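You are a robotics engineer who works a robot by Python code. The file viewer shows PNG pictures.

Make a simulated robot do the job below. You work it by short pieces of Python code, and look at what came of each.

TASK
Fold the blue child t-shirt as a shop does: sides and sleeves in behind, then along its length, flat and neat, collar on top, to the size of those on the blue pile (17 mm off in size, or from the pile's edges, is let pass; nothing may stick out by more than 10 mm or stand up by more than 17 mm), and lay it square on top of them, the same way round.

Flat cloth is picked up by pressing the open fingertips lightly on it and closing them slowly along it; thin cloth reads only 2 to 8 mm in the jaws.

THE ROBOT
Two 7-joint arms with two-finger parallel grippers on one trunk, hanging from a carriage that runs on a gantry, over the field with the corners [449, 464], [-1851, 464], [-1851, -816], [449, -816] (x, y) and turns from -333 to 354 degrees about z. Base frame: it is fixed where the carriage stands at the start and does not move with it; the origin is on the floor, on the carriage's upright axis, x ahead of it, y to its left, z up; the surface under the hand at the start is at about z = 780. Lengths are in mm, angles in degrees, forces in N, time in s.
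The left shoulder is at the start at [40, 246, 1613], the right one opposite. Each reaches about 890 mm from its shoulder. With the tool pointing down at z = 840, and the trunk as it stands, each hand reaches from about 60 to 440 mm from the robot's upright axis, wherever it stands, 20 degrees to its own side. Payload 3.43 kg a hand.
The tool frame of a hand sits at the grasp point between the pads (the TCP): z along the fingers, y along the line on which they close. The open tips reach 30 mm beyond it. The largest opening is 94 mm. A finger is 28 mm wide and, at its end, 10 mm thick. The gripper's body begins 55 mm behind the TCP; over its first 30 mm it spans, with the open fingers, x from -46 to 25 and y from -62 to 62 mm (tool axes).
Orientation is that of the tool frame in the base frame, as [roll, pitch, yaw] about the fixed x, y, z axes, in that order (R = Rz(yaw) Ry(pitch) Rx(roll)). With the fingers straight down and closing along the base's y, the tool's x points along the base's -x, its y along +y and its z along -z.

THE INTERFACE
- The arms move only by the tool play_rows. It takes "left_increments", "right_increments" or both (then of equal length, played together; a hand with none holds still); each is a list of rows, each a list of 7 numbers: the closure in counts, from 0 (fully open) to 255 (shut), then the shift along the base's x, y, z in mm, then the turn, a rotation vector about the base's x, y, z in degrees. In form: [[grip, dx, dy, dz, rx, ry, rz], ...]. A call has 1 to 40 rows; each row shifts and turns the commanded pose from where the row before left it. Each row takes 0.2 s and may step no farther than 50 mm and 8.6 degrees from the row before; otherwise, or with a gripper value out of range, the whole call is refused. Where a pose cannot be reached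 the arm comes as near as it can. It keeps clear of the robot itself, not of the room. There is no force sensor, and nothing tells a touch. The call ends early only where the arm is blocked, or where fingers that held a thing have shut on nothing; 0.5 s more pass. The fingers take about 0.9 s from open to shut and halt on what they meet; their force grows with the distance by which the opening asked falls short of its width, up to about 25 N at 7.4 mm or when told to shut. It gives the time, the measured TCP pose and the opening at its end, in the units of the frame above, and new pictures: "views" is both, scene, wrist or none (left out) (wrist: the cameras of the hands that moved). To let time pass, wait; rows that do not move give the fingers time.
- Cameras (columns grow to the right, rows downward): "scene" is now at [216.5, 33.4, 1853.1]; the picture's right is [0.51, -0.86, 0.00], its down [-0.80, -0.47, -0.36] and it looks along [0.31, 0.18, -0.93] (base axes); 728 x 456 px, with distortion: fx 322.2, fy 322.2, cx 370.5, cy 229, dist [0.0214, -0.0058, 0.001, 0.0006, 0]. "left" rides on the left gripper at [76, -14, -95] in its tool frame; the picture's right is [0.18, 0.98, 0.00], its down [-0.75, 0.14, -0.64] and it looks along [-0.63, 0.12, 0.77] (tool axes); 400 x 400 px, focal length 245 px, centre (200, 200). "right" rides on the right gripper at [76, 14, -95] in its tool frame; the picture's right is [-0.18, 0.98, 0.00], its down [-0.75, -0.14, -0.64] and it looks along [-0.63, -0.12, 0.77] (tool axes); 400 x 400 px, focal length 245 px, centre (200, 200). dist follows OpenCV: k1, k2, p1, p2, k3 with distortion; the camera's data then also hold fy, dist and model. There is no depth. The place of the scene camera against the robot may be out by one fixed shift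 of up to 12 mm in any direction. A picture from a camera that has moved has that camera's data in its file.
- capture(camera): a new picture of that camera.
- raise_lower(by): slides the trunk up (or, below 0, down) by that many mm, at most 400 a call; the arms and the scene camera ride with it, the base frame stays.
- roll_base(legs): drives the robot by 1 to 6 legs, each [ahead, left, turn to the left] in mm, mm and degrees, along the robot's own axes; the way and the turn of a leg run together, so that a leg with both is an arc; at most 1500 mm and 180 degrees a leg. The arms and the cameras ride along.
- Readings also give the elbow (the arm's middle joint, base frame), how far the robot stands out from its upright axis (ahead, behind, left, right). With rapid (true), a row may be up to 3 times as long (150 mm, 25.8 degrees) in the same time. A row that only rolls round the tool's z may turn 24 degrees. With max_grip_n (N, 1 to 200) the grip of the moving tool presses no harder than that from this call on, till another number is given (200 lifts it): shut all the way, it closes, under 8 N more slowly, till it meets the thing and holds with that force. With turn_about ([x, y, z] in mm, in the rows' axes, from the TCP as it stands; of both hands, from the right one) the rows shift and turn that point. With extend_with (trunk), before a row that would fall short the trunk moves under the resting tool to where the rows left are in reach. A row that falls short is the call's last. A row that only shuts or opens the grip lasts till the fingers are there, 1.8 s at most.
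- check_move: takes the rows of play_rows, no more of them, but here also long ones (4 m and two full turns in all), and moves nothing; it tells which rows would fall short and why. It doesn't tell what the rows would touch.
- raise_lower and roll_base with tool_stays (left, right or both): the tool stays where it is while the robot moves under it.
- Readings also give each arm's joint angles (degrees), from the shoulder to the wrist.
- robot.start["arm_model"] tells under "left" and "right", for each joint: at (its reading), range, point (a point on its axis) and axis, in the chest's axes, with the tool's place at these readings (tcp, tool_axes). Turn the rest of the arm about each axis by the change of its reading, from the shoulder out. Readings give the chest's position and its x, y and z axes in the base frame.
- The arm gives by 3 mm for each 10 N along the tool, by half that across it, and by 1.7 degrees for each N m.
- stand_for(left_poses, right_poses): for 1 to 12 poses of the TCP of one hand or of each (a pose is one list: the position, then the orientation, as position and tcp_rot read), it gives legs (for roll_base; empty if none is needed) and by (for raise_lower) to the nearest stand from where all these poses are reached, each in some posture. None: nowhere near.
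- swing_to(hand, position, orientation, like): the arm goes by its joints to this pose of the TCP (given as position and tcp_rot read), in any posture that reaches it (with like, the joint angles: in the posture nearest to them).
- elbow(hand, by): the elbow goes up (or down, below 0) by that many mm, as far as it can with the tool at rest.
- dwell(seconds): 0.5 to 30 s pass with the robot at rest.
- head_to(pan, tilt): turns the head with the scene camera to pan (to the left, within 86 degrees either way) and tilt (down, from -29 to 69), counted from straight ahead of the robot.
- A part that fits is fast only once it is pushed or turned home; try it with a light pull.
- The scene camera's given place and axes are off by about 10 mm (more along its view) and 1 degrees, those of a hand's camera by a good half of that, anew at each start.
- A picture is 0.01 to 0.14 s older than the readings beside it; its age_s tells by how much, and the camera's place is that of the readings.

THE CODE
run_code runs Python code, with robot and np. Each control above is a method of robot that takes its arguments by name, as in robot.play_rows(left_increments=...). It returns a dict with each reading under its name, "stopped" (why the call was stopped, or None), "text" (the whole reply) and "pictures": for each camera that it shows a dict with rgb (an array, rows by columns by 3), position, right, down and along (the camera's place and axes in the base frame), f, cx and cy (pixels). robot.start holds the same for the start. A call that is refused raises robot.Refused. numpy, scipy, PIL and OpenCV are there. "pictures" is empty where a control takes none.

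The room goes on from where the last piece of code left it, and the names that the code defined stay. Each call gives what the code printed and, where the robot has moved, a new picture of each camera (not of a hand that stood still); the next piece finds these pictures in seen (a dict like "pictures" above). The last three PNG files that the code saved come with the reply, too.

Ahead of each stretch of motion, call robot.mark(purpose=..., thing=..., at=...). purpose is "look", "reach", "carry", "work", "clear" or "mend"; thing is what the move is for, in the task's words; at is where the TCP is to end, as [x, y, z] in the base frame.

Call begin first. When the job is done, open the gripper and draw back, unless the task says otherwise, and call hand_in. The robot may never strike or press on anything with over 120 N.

Request:
begin()

```text
The code runs in /workdir/runs/start0.
time: 0.0
left_position: [459.6, 253.6, 1114.7]
left_tcp_rot: [-180.0, 0.0, 180.0]
left_width: 94.1
left_joint angles: [4.6, 0.6, -0.2, 94.6, 3.8, -99.2, -3.6]
left_elbow: [98.0, 250.0, 1278.0]
right_position: [484.1, -173.0, 1099.9]
right_tcp_rot: [180.0, 0.0, 180.0]
right_width: 94.1
right_joint angles: [9.5, -1.5, -9.6, 86.2, 1.5, -95.8, 8.2]
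right_elbow: [126.0, -232.0, 1284.0]
trunk travel left (down, up): [-766.0, 15.0]
robot x, y, heading: [-1.6, -3.0, -0.1]
stands out: [530.0, 90.0, 320.0, 300.0]
chest position: [-0.0, -0.0, 1613.2]
chest axes: [[1.0, 0.0, 0.0], [0.0, 1.0, 0.0], [0.0, 0.0, 1.0]]
head pan, tilt: [30.6, 68.8]
at 0 s; pictures: scene, right, left
```

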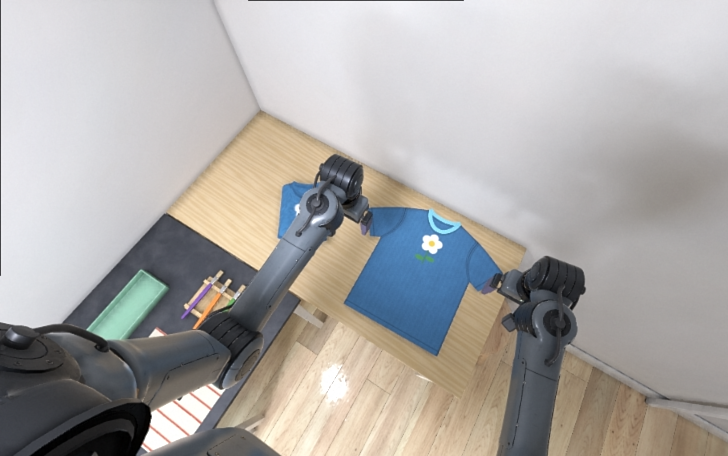

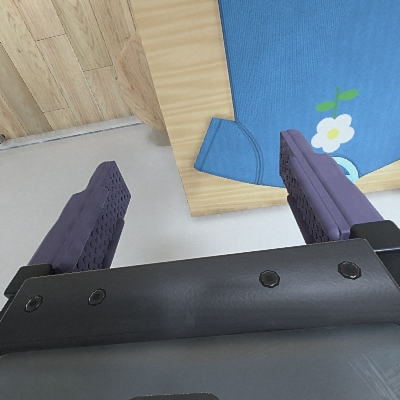

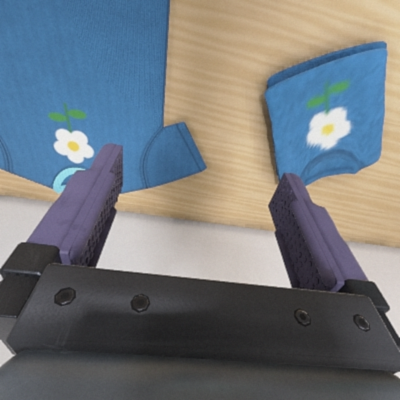

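```python
import json, os
from PIL import Image
s=robot.start
for k,v in s.items():
    if k=='pictures':
        for c,p in v.items():
            print(c,{a:(b if a!='rgb' else b.shape) for a,b in p.items()})
    else: print(k,v)
print(os.listdir('.'))
print([m for m in dir(robot) if not m.startswith('_')])
im=Image.fromarray(s['pictures']['scene']['rgb'])
im.crop((240,130,560,410)).resize((1280,1120),Image.LANCZOS).save('a.png')
Image.fromarray(s['pictures']['left']['rgb']).resize((1000,1000),Image.LANCZOS).save('b.png')
Image.fromarray(s['pictures']['right']['rgb']).resize((1000,1000),Image.LANCZOS).save('c.png')
```

```text
stopped None
text time: 0.0
left_position: [459.6, 253.6, 1114.7]
left_tcp_rot: [-180.0, 0.0, 180.0]
left_width: 94.1
left_joint angles: [4.6, 0.6, -0.2, 94.6, 3.8, -99.2, -3.6]
left_elbow: [98.0, 250.0, 1278.0]
right_position: [484.1, -173.0, 1099.9]
right_tcp_rot: [180.0, 0.0, 180.0]
right_width: 94.1
right_joint angles: [9.5, -1.5, -9.6, 86.2, 1.5, -95.8, 8.2]
right_elbow: [126.0, -232.0, 1284.0]
trunk travel left (down, up): [-766.0, 15.0]
robot x, y, heading: [-1.6, -3.0, -0.1]
stands out: [530.0, 90.0, 320.0, 300.0]
chest position: [-0.0, -0.0, 1613.2]
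chest axes: [[1.0, 0.0, 0.0], [0.0, 1.0, 0.0], [0.0, 0.0, 1.0]]
head pan, tilt: [30.6, 68.8]
time 0.0
left_position [459.6, 253.6, 1114.7]
left_tcp_rot [-180.0, 0.0, 180.0]
left_width 94.1
left_joint angles [4.6, 0.6, -0.2, 94.6, 3.8, -99.2, -3.6]
left_elbow [98.0, 250.0, 1278.0]
right_position [484.1, -173.0, 1099.9]
right_tcp_rot [180.0, 0.0, 180.0]
right_width 94.1
right_joint angles [9.5, -1.5, -9.6, 86.2, 1.5, -95.8, 8.2]
right_elbow [126.0, -232.0, 1284.0]
trunk travel left (down, up) [-766.0, 15.0]
robot x, y, heading [-1.6, -3.0, -0.1]
stands out [530.0, 90.0, 320.0, 300.0]
chest position [-0.0, -0.0, 1613.2]
chest axes [[1.0, 0.0, 0.0], [0.0, 1.0, 0.0], [0.0, 0.0, 1.0]]
head pan, tilt [30.6, 68.8]
scene {'position': array([ 216.5,   33.4, 1853.1]), 'right': array([ 0.5088, -0.8609,  0.    ]), 'down': array([-0.8024, -0.4742, -0.3624]), 'along': array([ 0.3119,  0.1844, -0.932 ]), 'f': 322.2, 'cx': 370.5, 'cy': 229.0, 'fy': 322.2, 'dist': array([ 0.0214, -0.0058,  0.001 ,  0.0006,  0.    ]), 'model': 'radial', 'age_s': 0.047, 'rgb': (456, 728, 3)}
right {'position': array([ 408.8, -158.2, 1194.4]), 'right': array([1.851e-01, 9.827e-01, 8.000e-04]), 'down': array([ 0.7534, -0.1424,  0.6419]), 'along': array([ 0.6309, -0.1183, -0.7667]), 'f': 245.3, 'cx': 200.0, 'cy': 200.0, 'age_s': 0.04, 'rgb': (400, 400, 3)}
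left {'position': array([ 382.4,  238.4, 1209.8]), 'right': array([-0.1828,  0.9831,  0.0011]), 'down': array([0.7542, 0.1395, 0.6417]), 'along': array([ 0.6308,  0.1181, -0.767 ]), 'f': 245.3, 'cx': 200.0, 'cy': 200.0, 'age_s': 0.025, 'rgb': (400, 400, 3)}
arm_model {'left': {'at': [4.6, 0.62, -0.22, 94.56, 3.81, -99.23, -3.6], 'range': [[-66.0, 170.0], [-23.0, 147.0], [-147.0, 147.0], [2.0, 144.0], [-84.0, 84.0], [-115.0, 115.0], [-172.0, 172.0]], 'point': [[40.0, 173.2, 0.0], [40.0, 246.2, 0.0], [48.1, 247.3, -101.3], [98.3, 249.7, -335.2], [382.7, 248.7, -321.0], [459.7, 253.5, -308.5], [459.7, 253.5, -363.5]], 'axis': [[0.0, -1.0, 0.0], [0.9968, 0.0, 0.0802], [-0.0802, -0.0108, 0.9967], [-0.003, -0.9999, -0.011], [-0.1592, -0.0104, 0.9872], [0.0627, -0.998, -0.0004], [0.0009, -0.0004, 1.0]], 'slides': [False, False, False, False, False, False, False], 'tcp': [459.6, 253.6, -498.5], 'tool_axes': [[-1.0, 0.0001, 0.0009], [0.0001, 1.0, 0.0004], [-0.0009, 0.0004, -1.0]]}, 'right': {'at': [9.53, -1.48, -9.6, 86.17, 1.53, -95.81, 8.17], 'range': [[-66.0, 170.0], [-23.0, 147.0], [-147.0, 147.0], [2.0, 144.0], [-84.0, 84.0], [-115.0, 115.0], [-172.0, 172.0]], 'point': [[40.0, -173.2, 0.0], [40.0, -246.2, 0.0], [56.8, -243.5, -100.2], [126.5, -232.2, -328.8], [407.1, -184.2, -331.2], [484.1, -173.1, -323.3], [484.1, -173.1, -378.3]], 'axis': [[0.0, -1.0, 0.0], [-0.9862, 0.0, -0.1656], [0.1655, 0.0259, -0.9859], [0.1687, -0.9857, 0.0024], [0.1003, 0.0147, -0.9948], [0.1424, -0.9898, -0.0003], [0.0, 0.0003, -1.0]], 'slides': [False, False, False, False, False, False, False], 'tcp': [484.1, -173.0, -513.3], 'tool_axes': [[-1.0, -0.0004, 0.0], [-0.0004, 1.0, 0.0003], [0.0, 0.0003, -1.0]]}}
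['now.json', '.link', '.new', '.mark', '.shown', 'printed.txt', 'pics']
['Refused', 'start']
at 0 s; pictures: a.png, b.png, c.png
```

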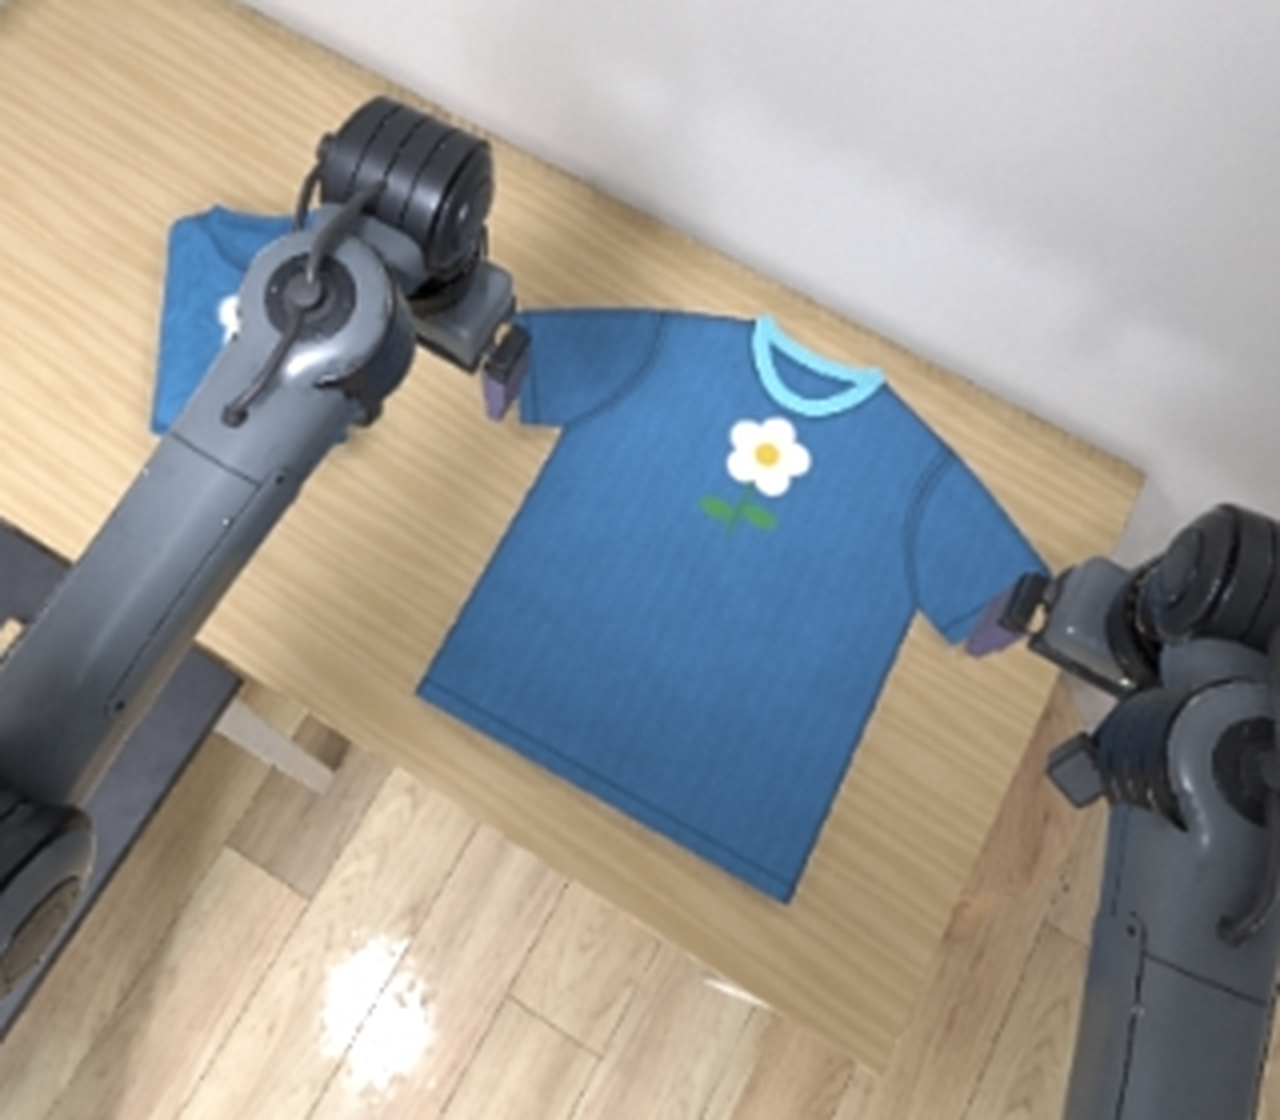

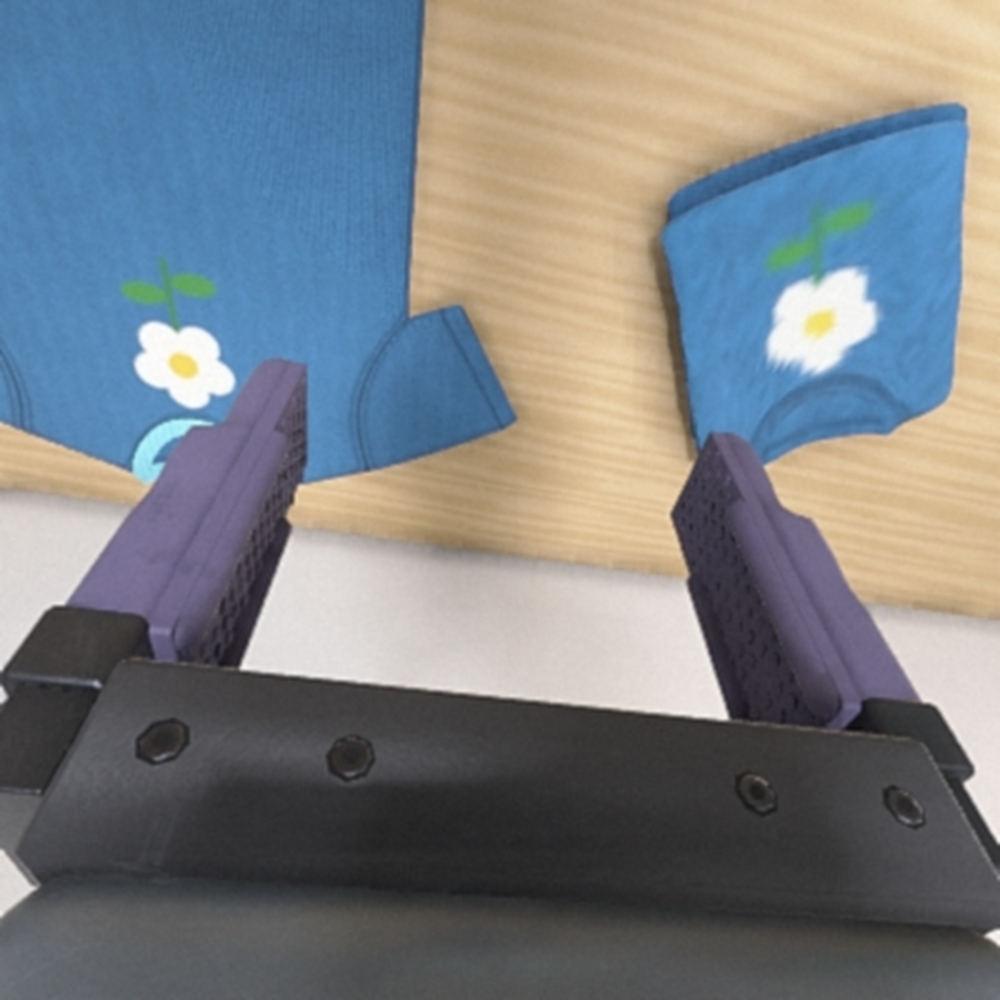

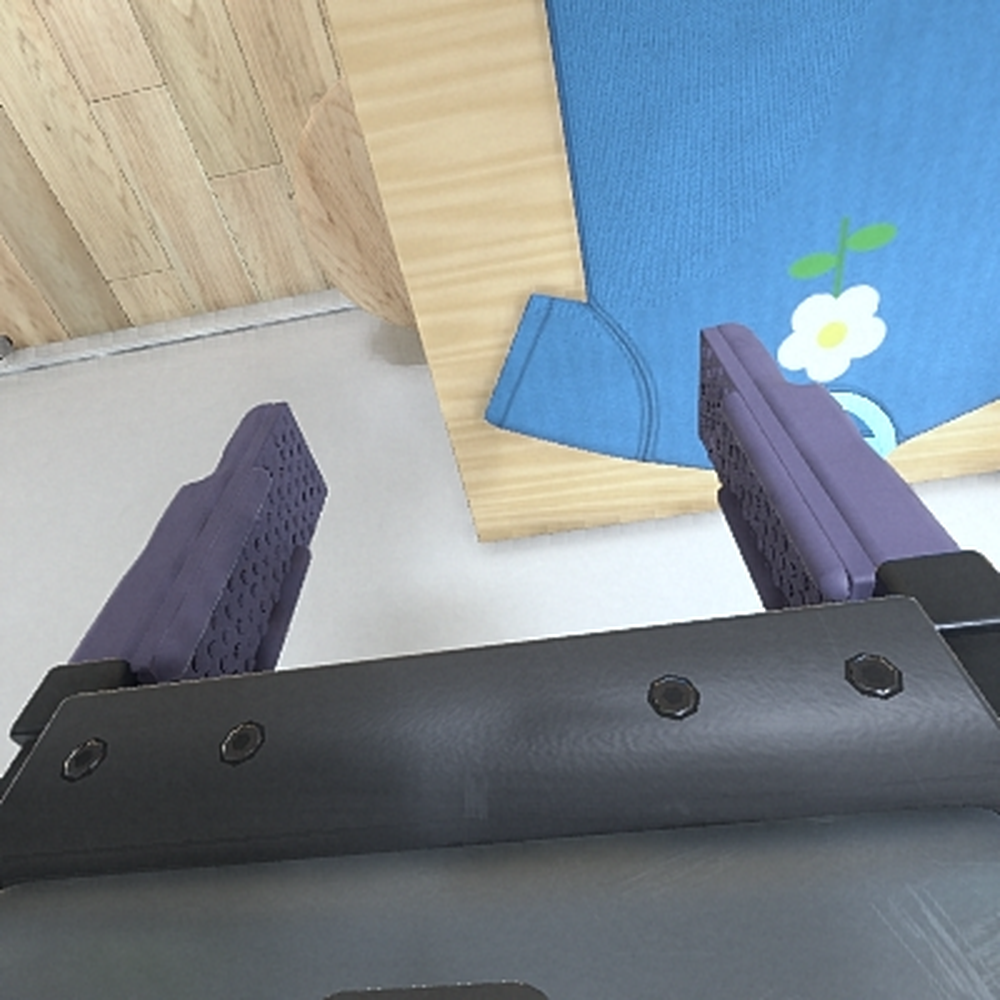

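```python
import cv2
from scipy.spatial.transform import Rotation as Rot
def proj(p,P):
    P=np.asarray(P,float)
    d=P-np.array(p['position'])
    x=d@np.array(p['right']);y=d@np.array(p['down']);z=d@np.array(p['along'])
    z=np.where(z<1,1e-3,z)
    a=x/z;b=y/z
    if 'dist' in p:
        k1,k2,p1,p2,k3=p['dist'];r2=np.minimum(a*a+b*b,4)
        f=1+k1*r2+k2*r2**2+k3*r2**3
        a,b=a*f+2*p1*a*b+p2*(r2+2*a*a),b*f+p1*(r2+2*b*b)+2*p2*a*b
    return np.stack([p['f']*a+p['cx'],p.get('fy',p['f'])*b+p['cy']],-1)
def ray(p,u,v):
    if 'dist' in p:
        K=np.array([[p['f'],0,p['cx']],[0,p['fy'],p['cy']],[0,0,1.]])
        a,b=cv2.undistortPoints(np.array([[[u,v]]],float),K,np.array(p['dist']))[0,0]
    else: a,b=(u-p['cx'])/p['f'],(v-p['cy'])/p['f']
    d=a*np.array(p['right'])+b*np.array(p['down'])+np.array(p['along'])
    return d/np.linalg.norm(d)
def back(p,u,v,z=780):
    d=ray(p,u,v);o=np.array(p['position'])
    return o+d*(z-o[2])/d[2]
def ortho(p,z=780,xr=(150,850),yr=(-350,700),s=1.3,grid=50,name=None,marks=()):
    W=int((yr[1]-yr[0])*s);H=int((xr[1]-xr[0])*s)
    yy,xx=np.meshgrid(yr[1]-np.arange(W)/s,xr[1]-np.arange(H)/s)
    uv=proj(p,np.stack([xx,yy,np.full_like(xx,z)],-1)).astype(np.float32)
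    o=cv2.remap(np.ascontiguousarray(p['rgb']),uv[...,0]-0.5,uv[...,1]-0.5,cv2.INTER_CUBIC)
    if grid:
        g=o.copy()
        for x in range(int(np.ceil(xr[0]/grid)*grid),int(xr[1]),grid):
            r=int(round((xr[1]-x)*s));cv2.line(g,(0,r),(W,r),(255,255,255),1)
        for y in range(int(np.ceil(yr[0]/grid)*grid),int(yr[1]),grid):
            c=int(round((yr[1]-y)*s));cv2.line(g,(c,0),(c,H),(255,255,255),1)
        o=cv2.addWeighted(o,0.7,g,0.3,0)
        for x in range(int(np.ceil(xr[0]/grid)*grid),int(xr[1]),grid):
            r=int(round((xr[1]-x)*s));cv2.putText(o,str(x),(2,r-2),0,0.45,(255,0,0),1)
        for y in range(int(np.ceil(yr[0]/grid)*grid),int(yr[1]),grid):
            c=int(round((yr[1]-y)*s));cv2.putText(o,str(y),(c+2,12),0,0.45,(255,0,0),1)
    for m in marks:
        cv2.drawMarker(o,(int(round((yr[1]-m[1])*s)),int(round((xr[1]-m[0])*s))),(255,0,0),cv2.MARKER_CROSS,10,1)
    if name: Image.fromarray(o).save(name)
    return o
P0=s['pictures']
ortho(P0['scene'],name='a.png');ortho(P0['left'],name='b.png');ortho(P0['right'],name='c.png');
```

```text
at 0 s; pictures: a.png, b.png, c.png
```

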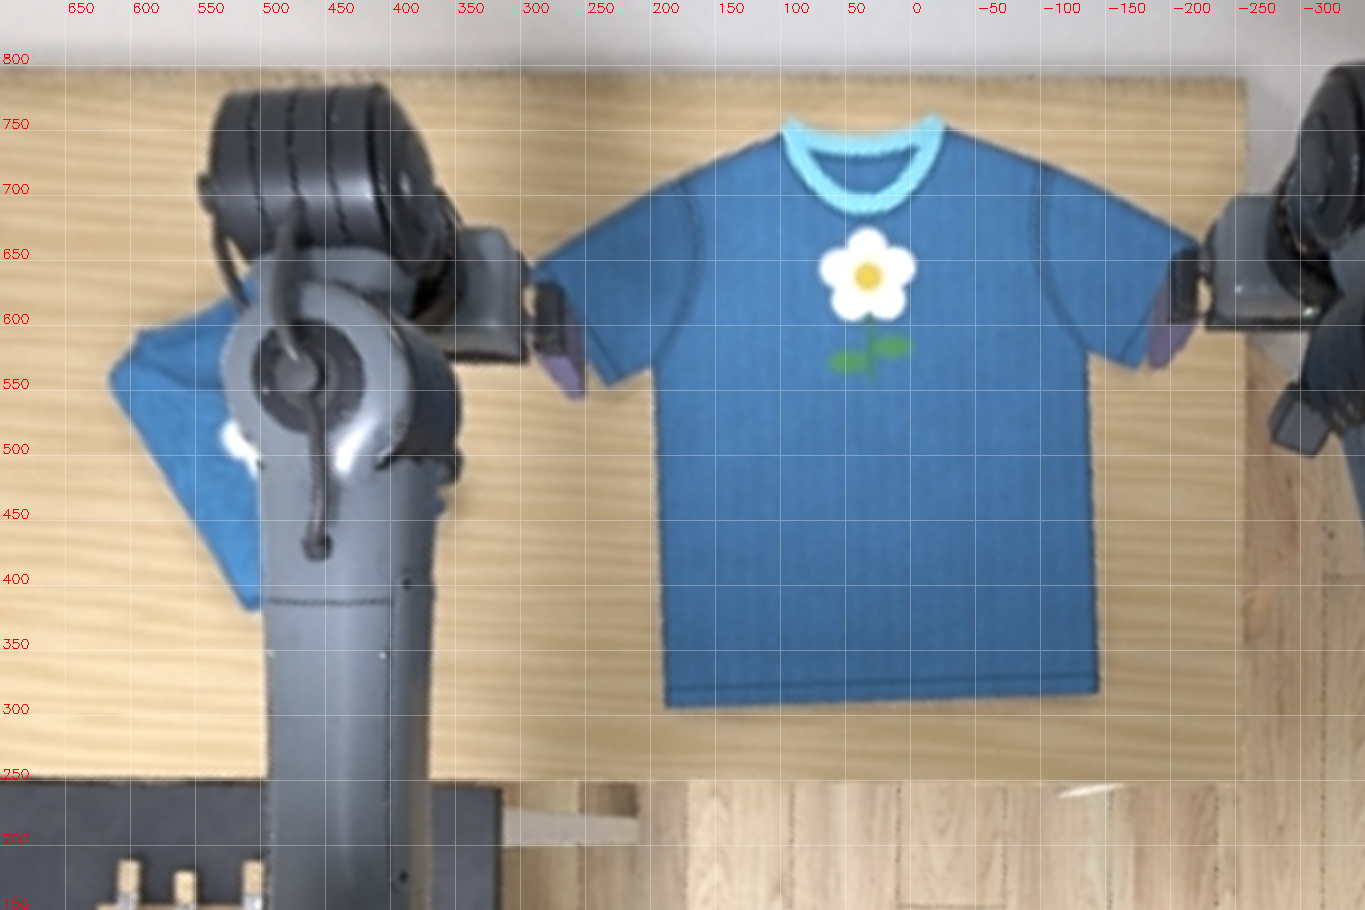

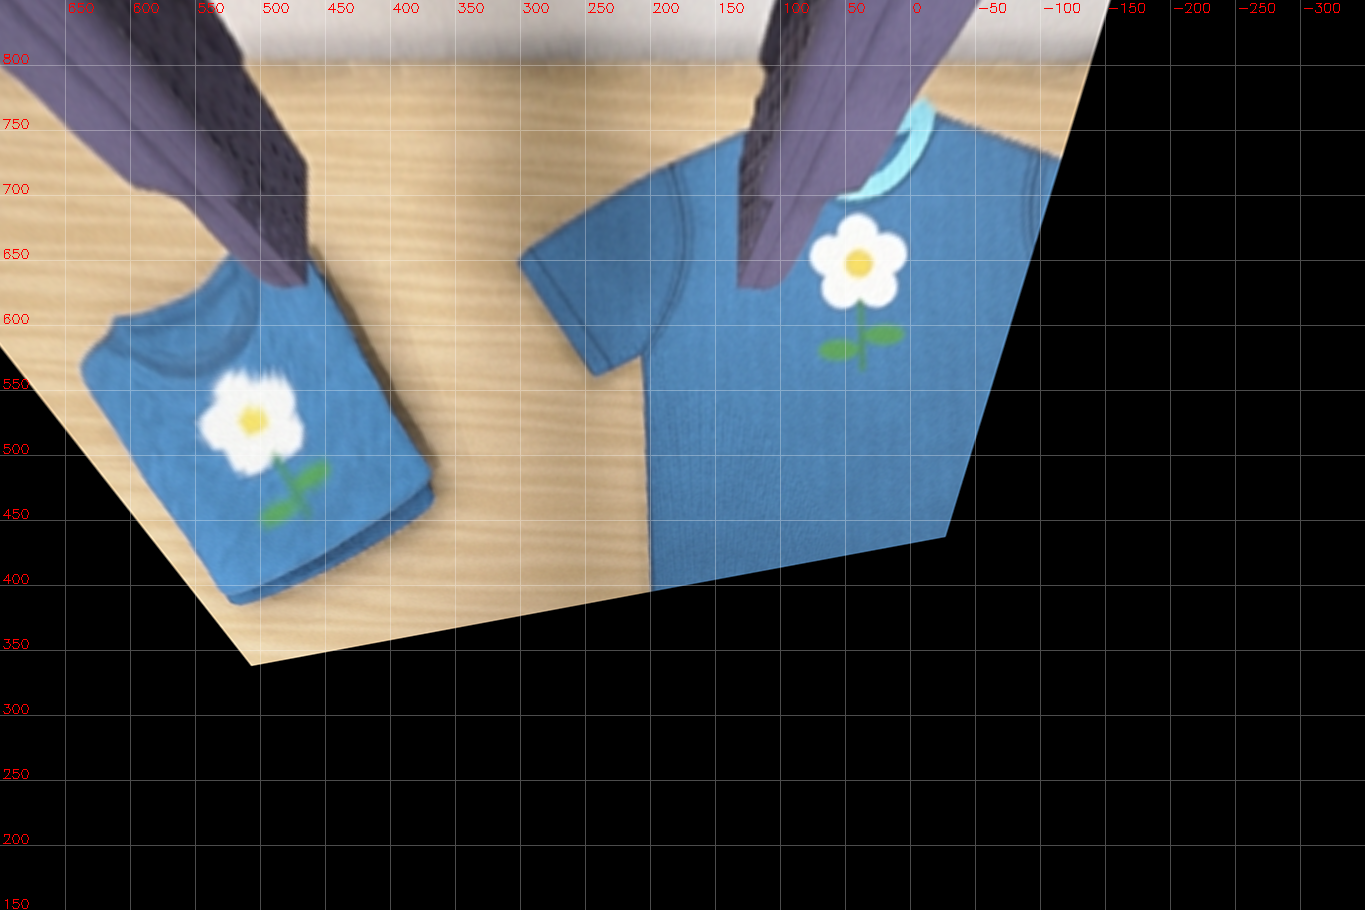

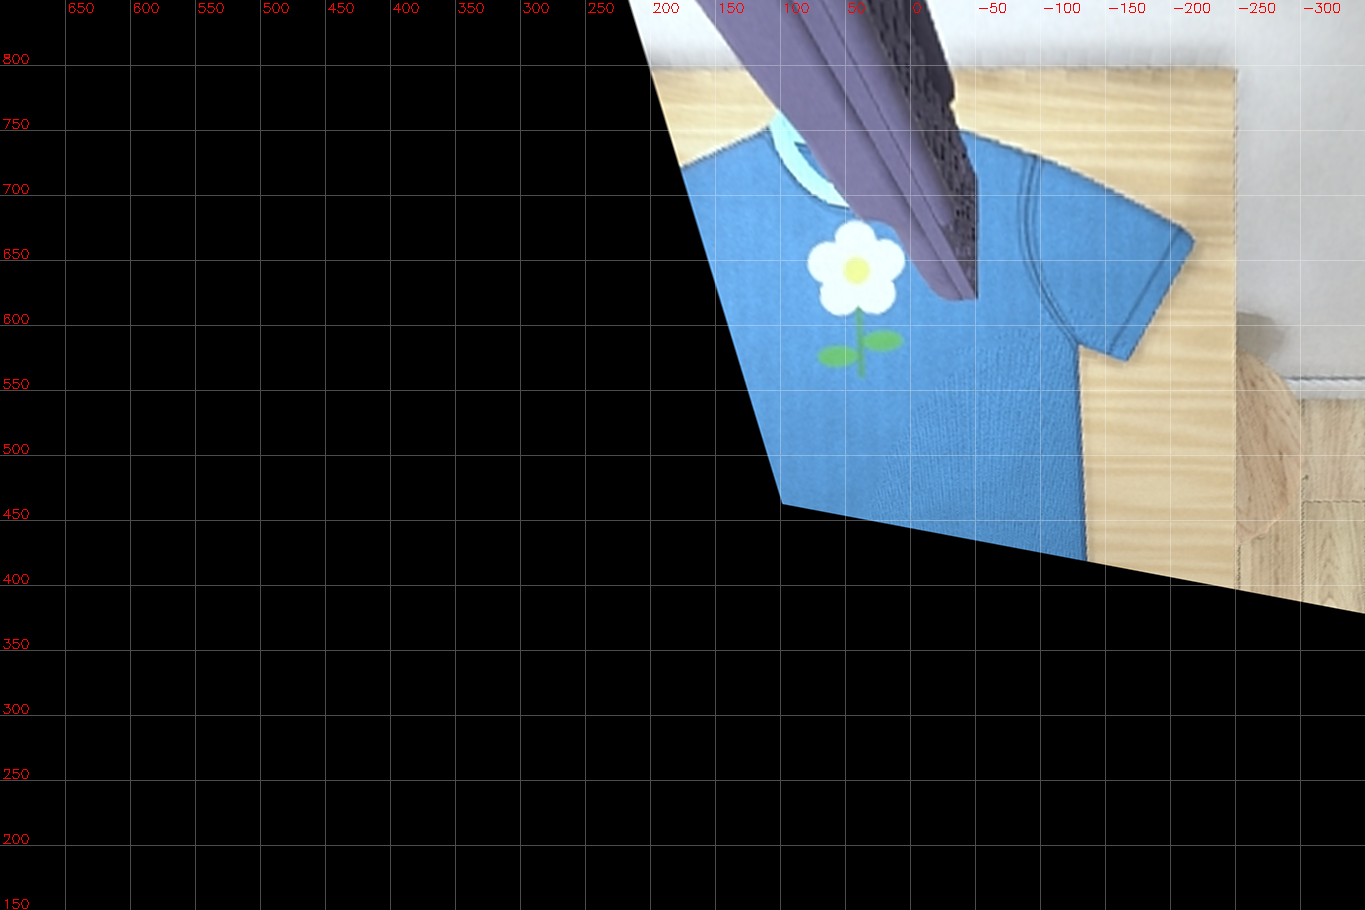

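```python
def tri(obs):
    A=np.zeros((3,3));b=np.zeros(3)
    for p,u,v in obs:
        d=ray(p,u,v);M=np.eye(3)-np.outer(d,d);A+=M;b+=M@np.array(p['position'])
    X=np.linalg.solve(A,b)
    return X,[float(np.linalg.norm(np.cross(ray(p,u,v),X-np.array(p['position'])))) for p,u,v in obs]
S,L,R=P0['scene'],P0['left'],P0['right']
sc=lambda u,v:(S,240+u/4,130+v/4)
lf=lambda u,v:(L,u/2.5,v/2.5)
rt=lambda u,v:(R,u/2.5,v/2.5)
print('flower',tri([lf(182,365),rt(832,336)]),tri([lf(182,365),rt(832,336),sc(767,455)]))
print('stem',tri([lf(163,257),rt(847,217)]))
print('wall base',back(R,0,372/2.5,0),back(R,340/2.5,308/2.5,0),back(S,580,352,0),back(S,640,392,0))
for n,o in dict(hemL=sc(417,692),hemR=sc(790,904),flower=sc(767,455),pitL=sc(563,427),pitR=sc(917,607),slL=sc(521,423),slR=sc(953,645),colL=sc(763,315),colR=sc(884,372),tabcorner=sc(1145,474),tabnear=sc(878,1075)).items(): print(n,back(*o).round(1))
for n,o in dict(flower=lf(182,365),pitL=lf(408,317),slL=lf(460,305),tipL=lf(516,420)).items(): print('L',n,back(*o).round(1))
for n,o in dict(flower=rt(832,336),pitR=rt(587,302),slR=rt(532,294),tipR=rt(485,419),tabcorner=rt(479,542)).items(): print('R',n,back(*o).round(1))
AM=robot.start['arm_model']
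def fk(h,q,allp=False):
    m=AM[h];Rm=np.eye(3);t=np.zeros(3);pts=[]
    for i in range(7):
        a=np.array(m['axis'][i]);a=a/np.linalg.norm(a);p=np.array(m['point'][i])
        pts.append(Rm@p+t)
        Ri=Rot.from_rotvec(a*np.radians(q[i]-m['at'][i])).as_matrix()
        t=Rm@(p-Ri@p)+t;Rm=Rm@Ri
    pos=Rm@np.array(m['tcp'])+t;Rt=Rm@np.array(m['tool_axes']).T
    return (pos,Rt,np.array(pts)) if allp else (pos,Rt)
from scipy.optimize import least_squares
def ik(h,pos,Rt,stand,q0=None):
    # stand: x,y,heading,chest z
    Rb=Rot.from_euler('z',stand[2],degrees=True).as_matrix();o=np.array([stand[0],stand[1],stand[3]])
    p=Rb.T@(np.array(pos)-o);Rr=Rb.T@Rt
    m=AM[h];lo,hi=np.array(m['range']).T
    q0=np.clip(np.array(m['at'] if q0 is None else q0,float),lo+3.1,hi-3.1)
    def f(q):
        a,b=fk(h,q)
        return np.r_[a-p,Rot.from_matrix(b@Rr.T).as_rotvec()*300,0.01*(q-q0),0.02*(q[1]-15)]
    r=least_squares(f,q0,bounds=(lo+3,hi-3),max_nfev=60)
    e=f(r.x);pts=fk(h,r.x,True)[2]@Rb.T+o
    return r.x,np.linalg.norm(e[:6]),pts
def Rtool(yaw,tilt=(0,0,0)):
    return (Rot.from_rotvec(np.radians(tilt))*Rot.from_euler('xyz',[180,0,yaw],degrees=True)).as_matrix()
print(Rtool(180).round(2),Rtool(90).round(2),Rtool(-90).round(2))
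```

```text
flower (array([643.05338906,  40.42332152, 783.11408309]), [1.7513010493528485, 1.751301049352695]) (array([640.01772   ,  37.53445757, 784.21767068]), [5.275487882455724, 1.664495155021647, 6.486745322945825])
stem (array([561.84027326,  38.20935372, 780.84368368]), [1.9106580765986856, 1.9106580765987728])
wall base [  836.46563972 -1337.31902106     0.        ] [ 8.36675233e+02 -5.65566038e+02 -2.27373675e-13] [ 799.89502934 -915.82048446    0.        ] [ 7.69229638e+02 -1.23119257e+03  2.27373675e-13]
hemL [308.  187.5 780. ]
hemR [ 319. -146.  780.]
flower [637.2  32.6 780. ]
pitL [568.7 199.5 780. ]
pitR [ 580.8 -135.4  780. ]
slL [553.1 233.4 780. ]
slR [ 566.9 -173.9  780. ]
colL [756.3  96.4 780. ]
colR [761.  -22.3 780. ]
tabcorner [ 788.5 -256.7  780. ]
tabnear [ 247.3 -252.7  780. ]
L flower [647.   38.6 780. ]
L pitL [576.6 206.6 780. ]
L slL [560.7 242.7 780. ]
L tipL [649.  301.8 780. ]
R flower [642.8  41.4 780. ]
R pitR [ 584.9 -129.7  780. ]
R slR [ 572.3 -166.3  780. ]
R tipR [ 665.2 -218.3  780. ]
R tabcorner [ 796.5 -250.9  780. ]
[[-1.  0.  0.]
 [ 0.  1.  0.]
 [ 0.  0. -1.]] [[ 0.  1.  0.]
 [ 1. -0. -0.]
 [ 0.  0. -1.]] [[ 0. -1. -0.]
 [-1. -0. -0.]
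 [ 0.  0. -1.]]
at 0 s; pictures: none, as the robot has not moved
```

```python
from scipy.spatial.transform import Slerp
from scipy.interpolate import PchipInterpolator
H=('left','right')
last=dict(robot.start)
LOG=[]
def Rof(r,h): return Rot.from_euler('xyz',r[h+'_tcp_rot'],degrees=True).as_matrix()
def gcount(w): return float(np.clip(255*(1-w/94.1),0,255))
cmd={h:[np.array(last[h+'_position'],float),Rof(last,h),0.] for h in H}
def sync(hs=H):
    for h in hs: cmd[h][0]=np.array(last[h+'_position'],float);cmd[h][1]=Rof(last,h)
def note(r,tag=''):
    global last
    last=r
    for c,p in r.get('pictures',{}).items():
        LOG.append(dict(tag=tag,cam=c,p=p,t=r['time']))
    print(tag,'t',r['time'],'stopped',r['stopped'],'base',r['robot x, y, heading'],'chest',r['chest position'])
    for h in H: print('  ',h,r[h+'_position'],r[h+'_tcp_rot'],'w',r[h+'_width'],'q',r[h+'_joint angles'],'cmd',cmd[h][0].round(1))
def rows_of(h,poses):
    p,Rm,_=cmd[h];out=[]
    for q,Rn,g in poses:
        out.append([int(round(g))]+[float(v) for v in (np.array(q)-p)]+[float(v) for v in np.degrees(Rot.from_matrix(Rn@Rm.T).as_rotvec())])
        p,Rm=np.array(q,float),Rn
    return out
def seg(a,b,n,ease=True):
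    sl=Slerp([0,1],Rot.from_matrix([a[1],b[1]]));out=[]
    for i in range(1,n+1):
        t=i/n
        u=0.5*t+0.5*t*t*(3-2*t) if ease else t
        out.append((np.array(a[0])+(np.array(b[0])-np.array(a[0]))*u,sl(u).as_matrix(),a[2]+(b[2]-a[2])*t))
    return out
def spline(keys,ns):
    ts=np.r_[0,np.cumsum(ns)]
    f=PchipInterpolator(ts,np.array([k[0] for k in keys],float));sl=Slerp(ts,Rot.from_matrix([k[1] for k in keys]))
    return [(f(t),sl(t).as_matrix(),float(np.interp(t,ts,[k[2] for k in keys]))) for t in range(1,ts[-1]+1)]
def kw_of(T): return {h+'_increments':rows_of(h,T[h]) for h in T}
def check(T):
    kw=kw_of(T)
    for k,v in kw.items():
        a=np.array(v);print(k,len(v),'max step',np.linalg.norm(a[:,1:4],axis=1).max().round(1),np.linalg.norm(a[:,4:],axis=1).max().round(1))
    print(robot.check_move(**kw)['text'])
def play(T,tag='',views='both',**k):
    r=robot.play_rows(views=views,**kw_of(T),**k)
    for h in T: cmd[h]=[np.array(T[h][-1][0],float),T[h][-1][1],T[h][-1][2]]
    note(r,tag)
    if r['stopped']: print(r['text'])
    return r
hemL=np.array([314.5,194.5]);hemR=np.array([325.5,-139.])
ev=(hemL-hemR)/np.linalg.norm(hemL-hemR);eu=np.array([ev[1],-ev[0]]);ang=np.degrees(np.arctan2(eu[1],eu[0]))
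G={'left':hemL-22*ev+27*eu,'right':hemR+22*ev+27*eu}
RG={'left':Rtool(90+ang),'right':Rtool(-90+ang)}
print(ang,G)
T={}
for h in H:
    k=[tuple(cmd[h]),(np.r_[G[h],865],RG[h],gcount(40)),(np.r_[G[h],809],RG[h],gcount(40)),(np.r_[G[h]+[40,0],1000],RG[h],255),(np.r_[G[h]+[-70,0],1245],Rtool(90 if h=='left' else -90,(0,-20,0)),255),(np.r_[G[h]+[140,0],1020],RG[h],255)]
    T[h]=k[1:]
check(T)
for st in [(0,0,0,1613),(0,0,0,1550),(330,0,0,1613),(200,0,0,1480)]:
    print(st)
    for P,tl in [((342,172,809),0),((270,172,1245),-20),((270,172,1245),0),((490,172,1020),0),((690,172,812),0)]:
        q,e,pts=ik('left',P,Rtool(90,(0,tl,0)),st);print('  ',P,tl,q.round(0),round(e,1),pts[3].round(0))
```

```text
1.8891309453632483 {'left': array([342.21056795, 173.40202797]), 'right': array([ 351.76008237, -116.12188658])}
left_increments 5 max step 307.8 88.1
right_increments 5 max step 307.8 91.9
left hand would fall short: row 4 (row 4: joint 4 at its end (1 is at the shoulder); short by 11.0 mm and 1.0 degrees; another posture of the arm reaches the last pose; with extend_with the robot looks for a place from which the rows are in reach)
(0, 0, 0, 1613)
   (342, 172, 809) 0 [ 13.   4. -32.  32. -13. -40. -50.] 0.0 [ 142.  253. 1289.]
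   (270, 172, 1245) -20 [-27. -20.   8. 141. -79. -99. -31.] 22.1 [ -75.  134. 1313.]
   (270, 172, 1245) 0 [ -24.    7.  -16.  140.   -0. -112.  -72.] 24.0 [ -69.  281. 1293.]
   (490, 172, 1020) 0 [ 16.   3. -10.  67. -36. -80. -46.] 0.0 [ 162.  261. 1296.]
   (690, 172, 812) 0 [ 40.  -4.  -5.  10.   0. -39. -84.] 178.2 [ 279.  219. 1373.]
(0, 0, 0, 1550)
   (342, 172, 809) 0 [  3.  11. -29.  60. -20. -56. -44.] 0.0 [  86.  297. 1217.]
   (270, 172, 1245) -20 [ -20.  -20.   -1.  141.  -60. -112.  -44.] 62.8 [ -40.  130. 1240.]
   (270, 172, 1245) 0 [ -21.    7.  -17.  141.   -0. -112.  -72.] 73.2 [ -54.  276. 1224.]
   (490, 172, 1020) 0 [ 13.  -2.  -2.  80. -34. -93. -53.] 0.0 [ 144.  233. 1226.]
   (690, 172, 812) 0 [ 43.  -4.  -5.  10.   0. -44. -84.] 137.8 [ 293.  217. 1324.]
(330, 0, 0, 1613)
   (342, 172, 809) 0 [-25.  19. -50.  66.   9. -36. -43.] 0.0 [ 250.  336. 1308.]
   (270, 172, 1245) -20 [  32.   27. -144.  141.  -31. -112.   76.] 70.9 [ 512.  385. 1337.]
   (270, 172, 1245) 0 [ -32.   42.  -70.  141.  -81. -112.   66.] 62.8 [ 234.  452. 1379.]
   (490, 172, 1020) 0 [-32.  26. -27. 115. -19. -74. -35.] 0.0 [ 227.  382. 1336.]
   (690, 172, 812) 0 [ 16.   2. -30.  27. -13. -40. -53.] 0.0 [ 491.  243. 1295.]
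(200, 0, 0, 1480)
   (342, 172, 809) 0 [-28.  26. -35. 100.  -6. -63. -43.] 0.0 [ 115.  378. 1192.]
   (270, 172, 1245) -20 [ -24.   30.  -54.  141.  -81. -112.   47.] 198.8 [ 133.  392. 1192.]
   (270, 172, 1245) 0 [ -50.  -13.  -14.  141.  -81. -112.  -10.] 199.6 [   7.  164. 1246.]
   (490, 172, 1020) 0 [ -22.    3.  -12.  126.   -8. -104.  -70.] 0.0 [ 142.  256. 1154.]
   (690, 172, 812) 0 [ 22.   4. -19.  47. -26. -64. -50.] 0.0 [ 392.  262. 1176.]
at 0 s; pictures: scene
```

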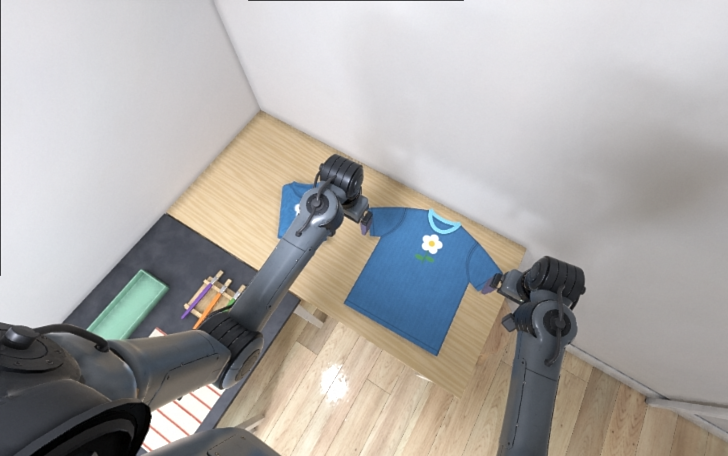

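```python
print(last['time'],cmd['left'][0],cmd['right'][0])
T={h:seg(cmd[h],(np.r_[G[h],860],RG[h],gcount(40)),14) for h in H}
check(T)
robot.mark(purpose='reach',thing='hem corners of the blue t-shirt',at=[float(G['left'][0]),float(G['left'][1]),809.])
r=play(T,'hover hem')
```

```text
0.0 [ 459.6  253.6 1114.7] [ 484.1 -173.  1099.9]
left_increments 14 max step 25.9 7.8
right_increments 14 max step 24.9 8.2
every row is in reach
hover hem t 3.3 stopped None base [-1.6, -3.0, -0.1] chest [0.1, -0.0, 1613.2]
   left [342.5, 173.5, 860.0] [180.0, 0.0, 91.9] w 39.8 q [4.2, 10.0, -29.1, 56.5, -18.4, -53.8, -44.3] cmd [342.2 173.4 860. ]
   right [352.1, -116.2, 859.9] [179.8, 0.0, -87.9] w 40.0 q [11.3, 7.1, -40.6, 49.7, -21.2, -52.0, -35.7] cmd [ 351.8 -116.1  860. ]
at 3 s; pictures: scene, right, left
```

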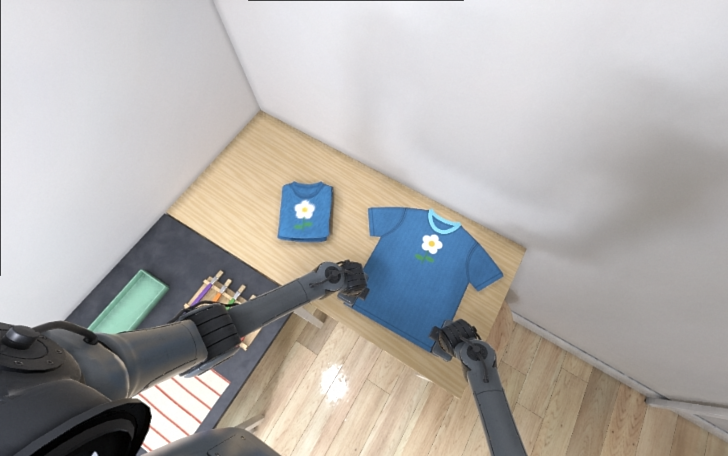

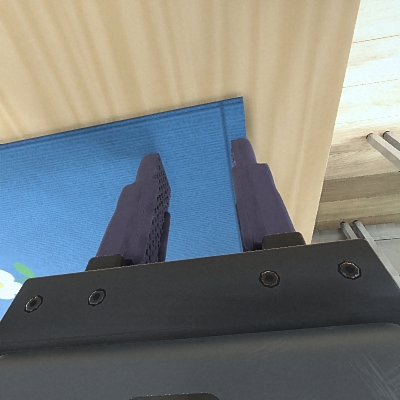

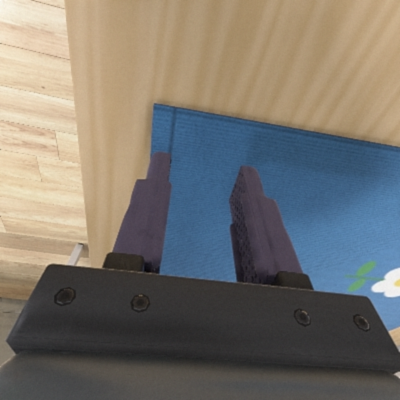

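```python
P1=dict(seen)
def big(p,box,k,name):
    Image.fromarray(p['rgb']).crop(box).resize(((box[2]-box[0])*k,(box[3]-box[1])*k),Image.LANCZOS).save(name)
a=ortho(P1['left'],xr=(230,450),yr=(80,280),s=3,grid=10*2,marks=[G['left']])
b=ortho(P1['right'],xr=(230,450),yr=(-220,-20),s=3,grid=20,marks=[G['right']])
Image.fromarray(np.hstack([a,b])).save('a.png')
big(P1['scene'],(265,170,345,250),12,'b.png')
a=np.array(Image.fromarray(P1['left']['rgb']).crop((110,80,310,280)).resize((800,800),Image.LANCZOS))
b=np.array(Image.fromarray(P1['right']['rgb']).crop((90,80,290,280)).resize((800,800),Image.LANCZOS))
Image.fromarray(np.hstack([a,b])).save('c.png')
for h in H:
    print(h,{k:v for k,v in P1[h].items() if k!='rgb'})
    for sy in (-20,20):
        for sx in (14,-14):
            print(sx,sy,proj(P1[h],np.array(last[h+'_position'])+Rof(last,h)@[sx,sy,30]).round(1))
```

```text
left {'position': array([324.5, 248.3, 955.2]), 'right': array([0.9766, 0.2152, 0.0012]), 'down': array([ 0.1644, -0.7495,  0.6413]), 'along': array([ 0.1389, -0.6261, -0.7673]), 'f': 245.3, 'cx': 200.0, 'cy': 200.0, 'age_s': 0.038}
14 -20 [171.2 136.7]
-14 -20 [166.3 178.2]
14 20 [241.6 148.7]
-14 20 [228.9 187.6]
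right {'position': array([ 341.8, -192.1,  954.4]), 'right': array([-0.9887,  0.1496,  0.0031]), 'down': array([0.1167, 0.7577, 0.6421]), 'along': array([ 0.0936,  0.6352, -0.7667]), 'f': 245.3, 'cx': 200.0, 'cy': 200.0, 'age_s': 0.052}
14 -20 [162.1 148.6]
-14 -20 [174.6 187.6]
14 20 [233.  136.3]
-14 20 [237.6 178. ]
at 3 s; pictures: a.png, b.png, c.png
```

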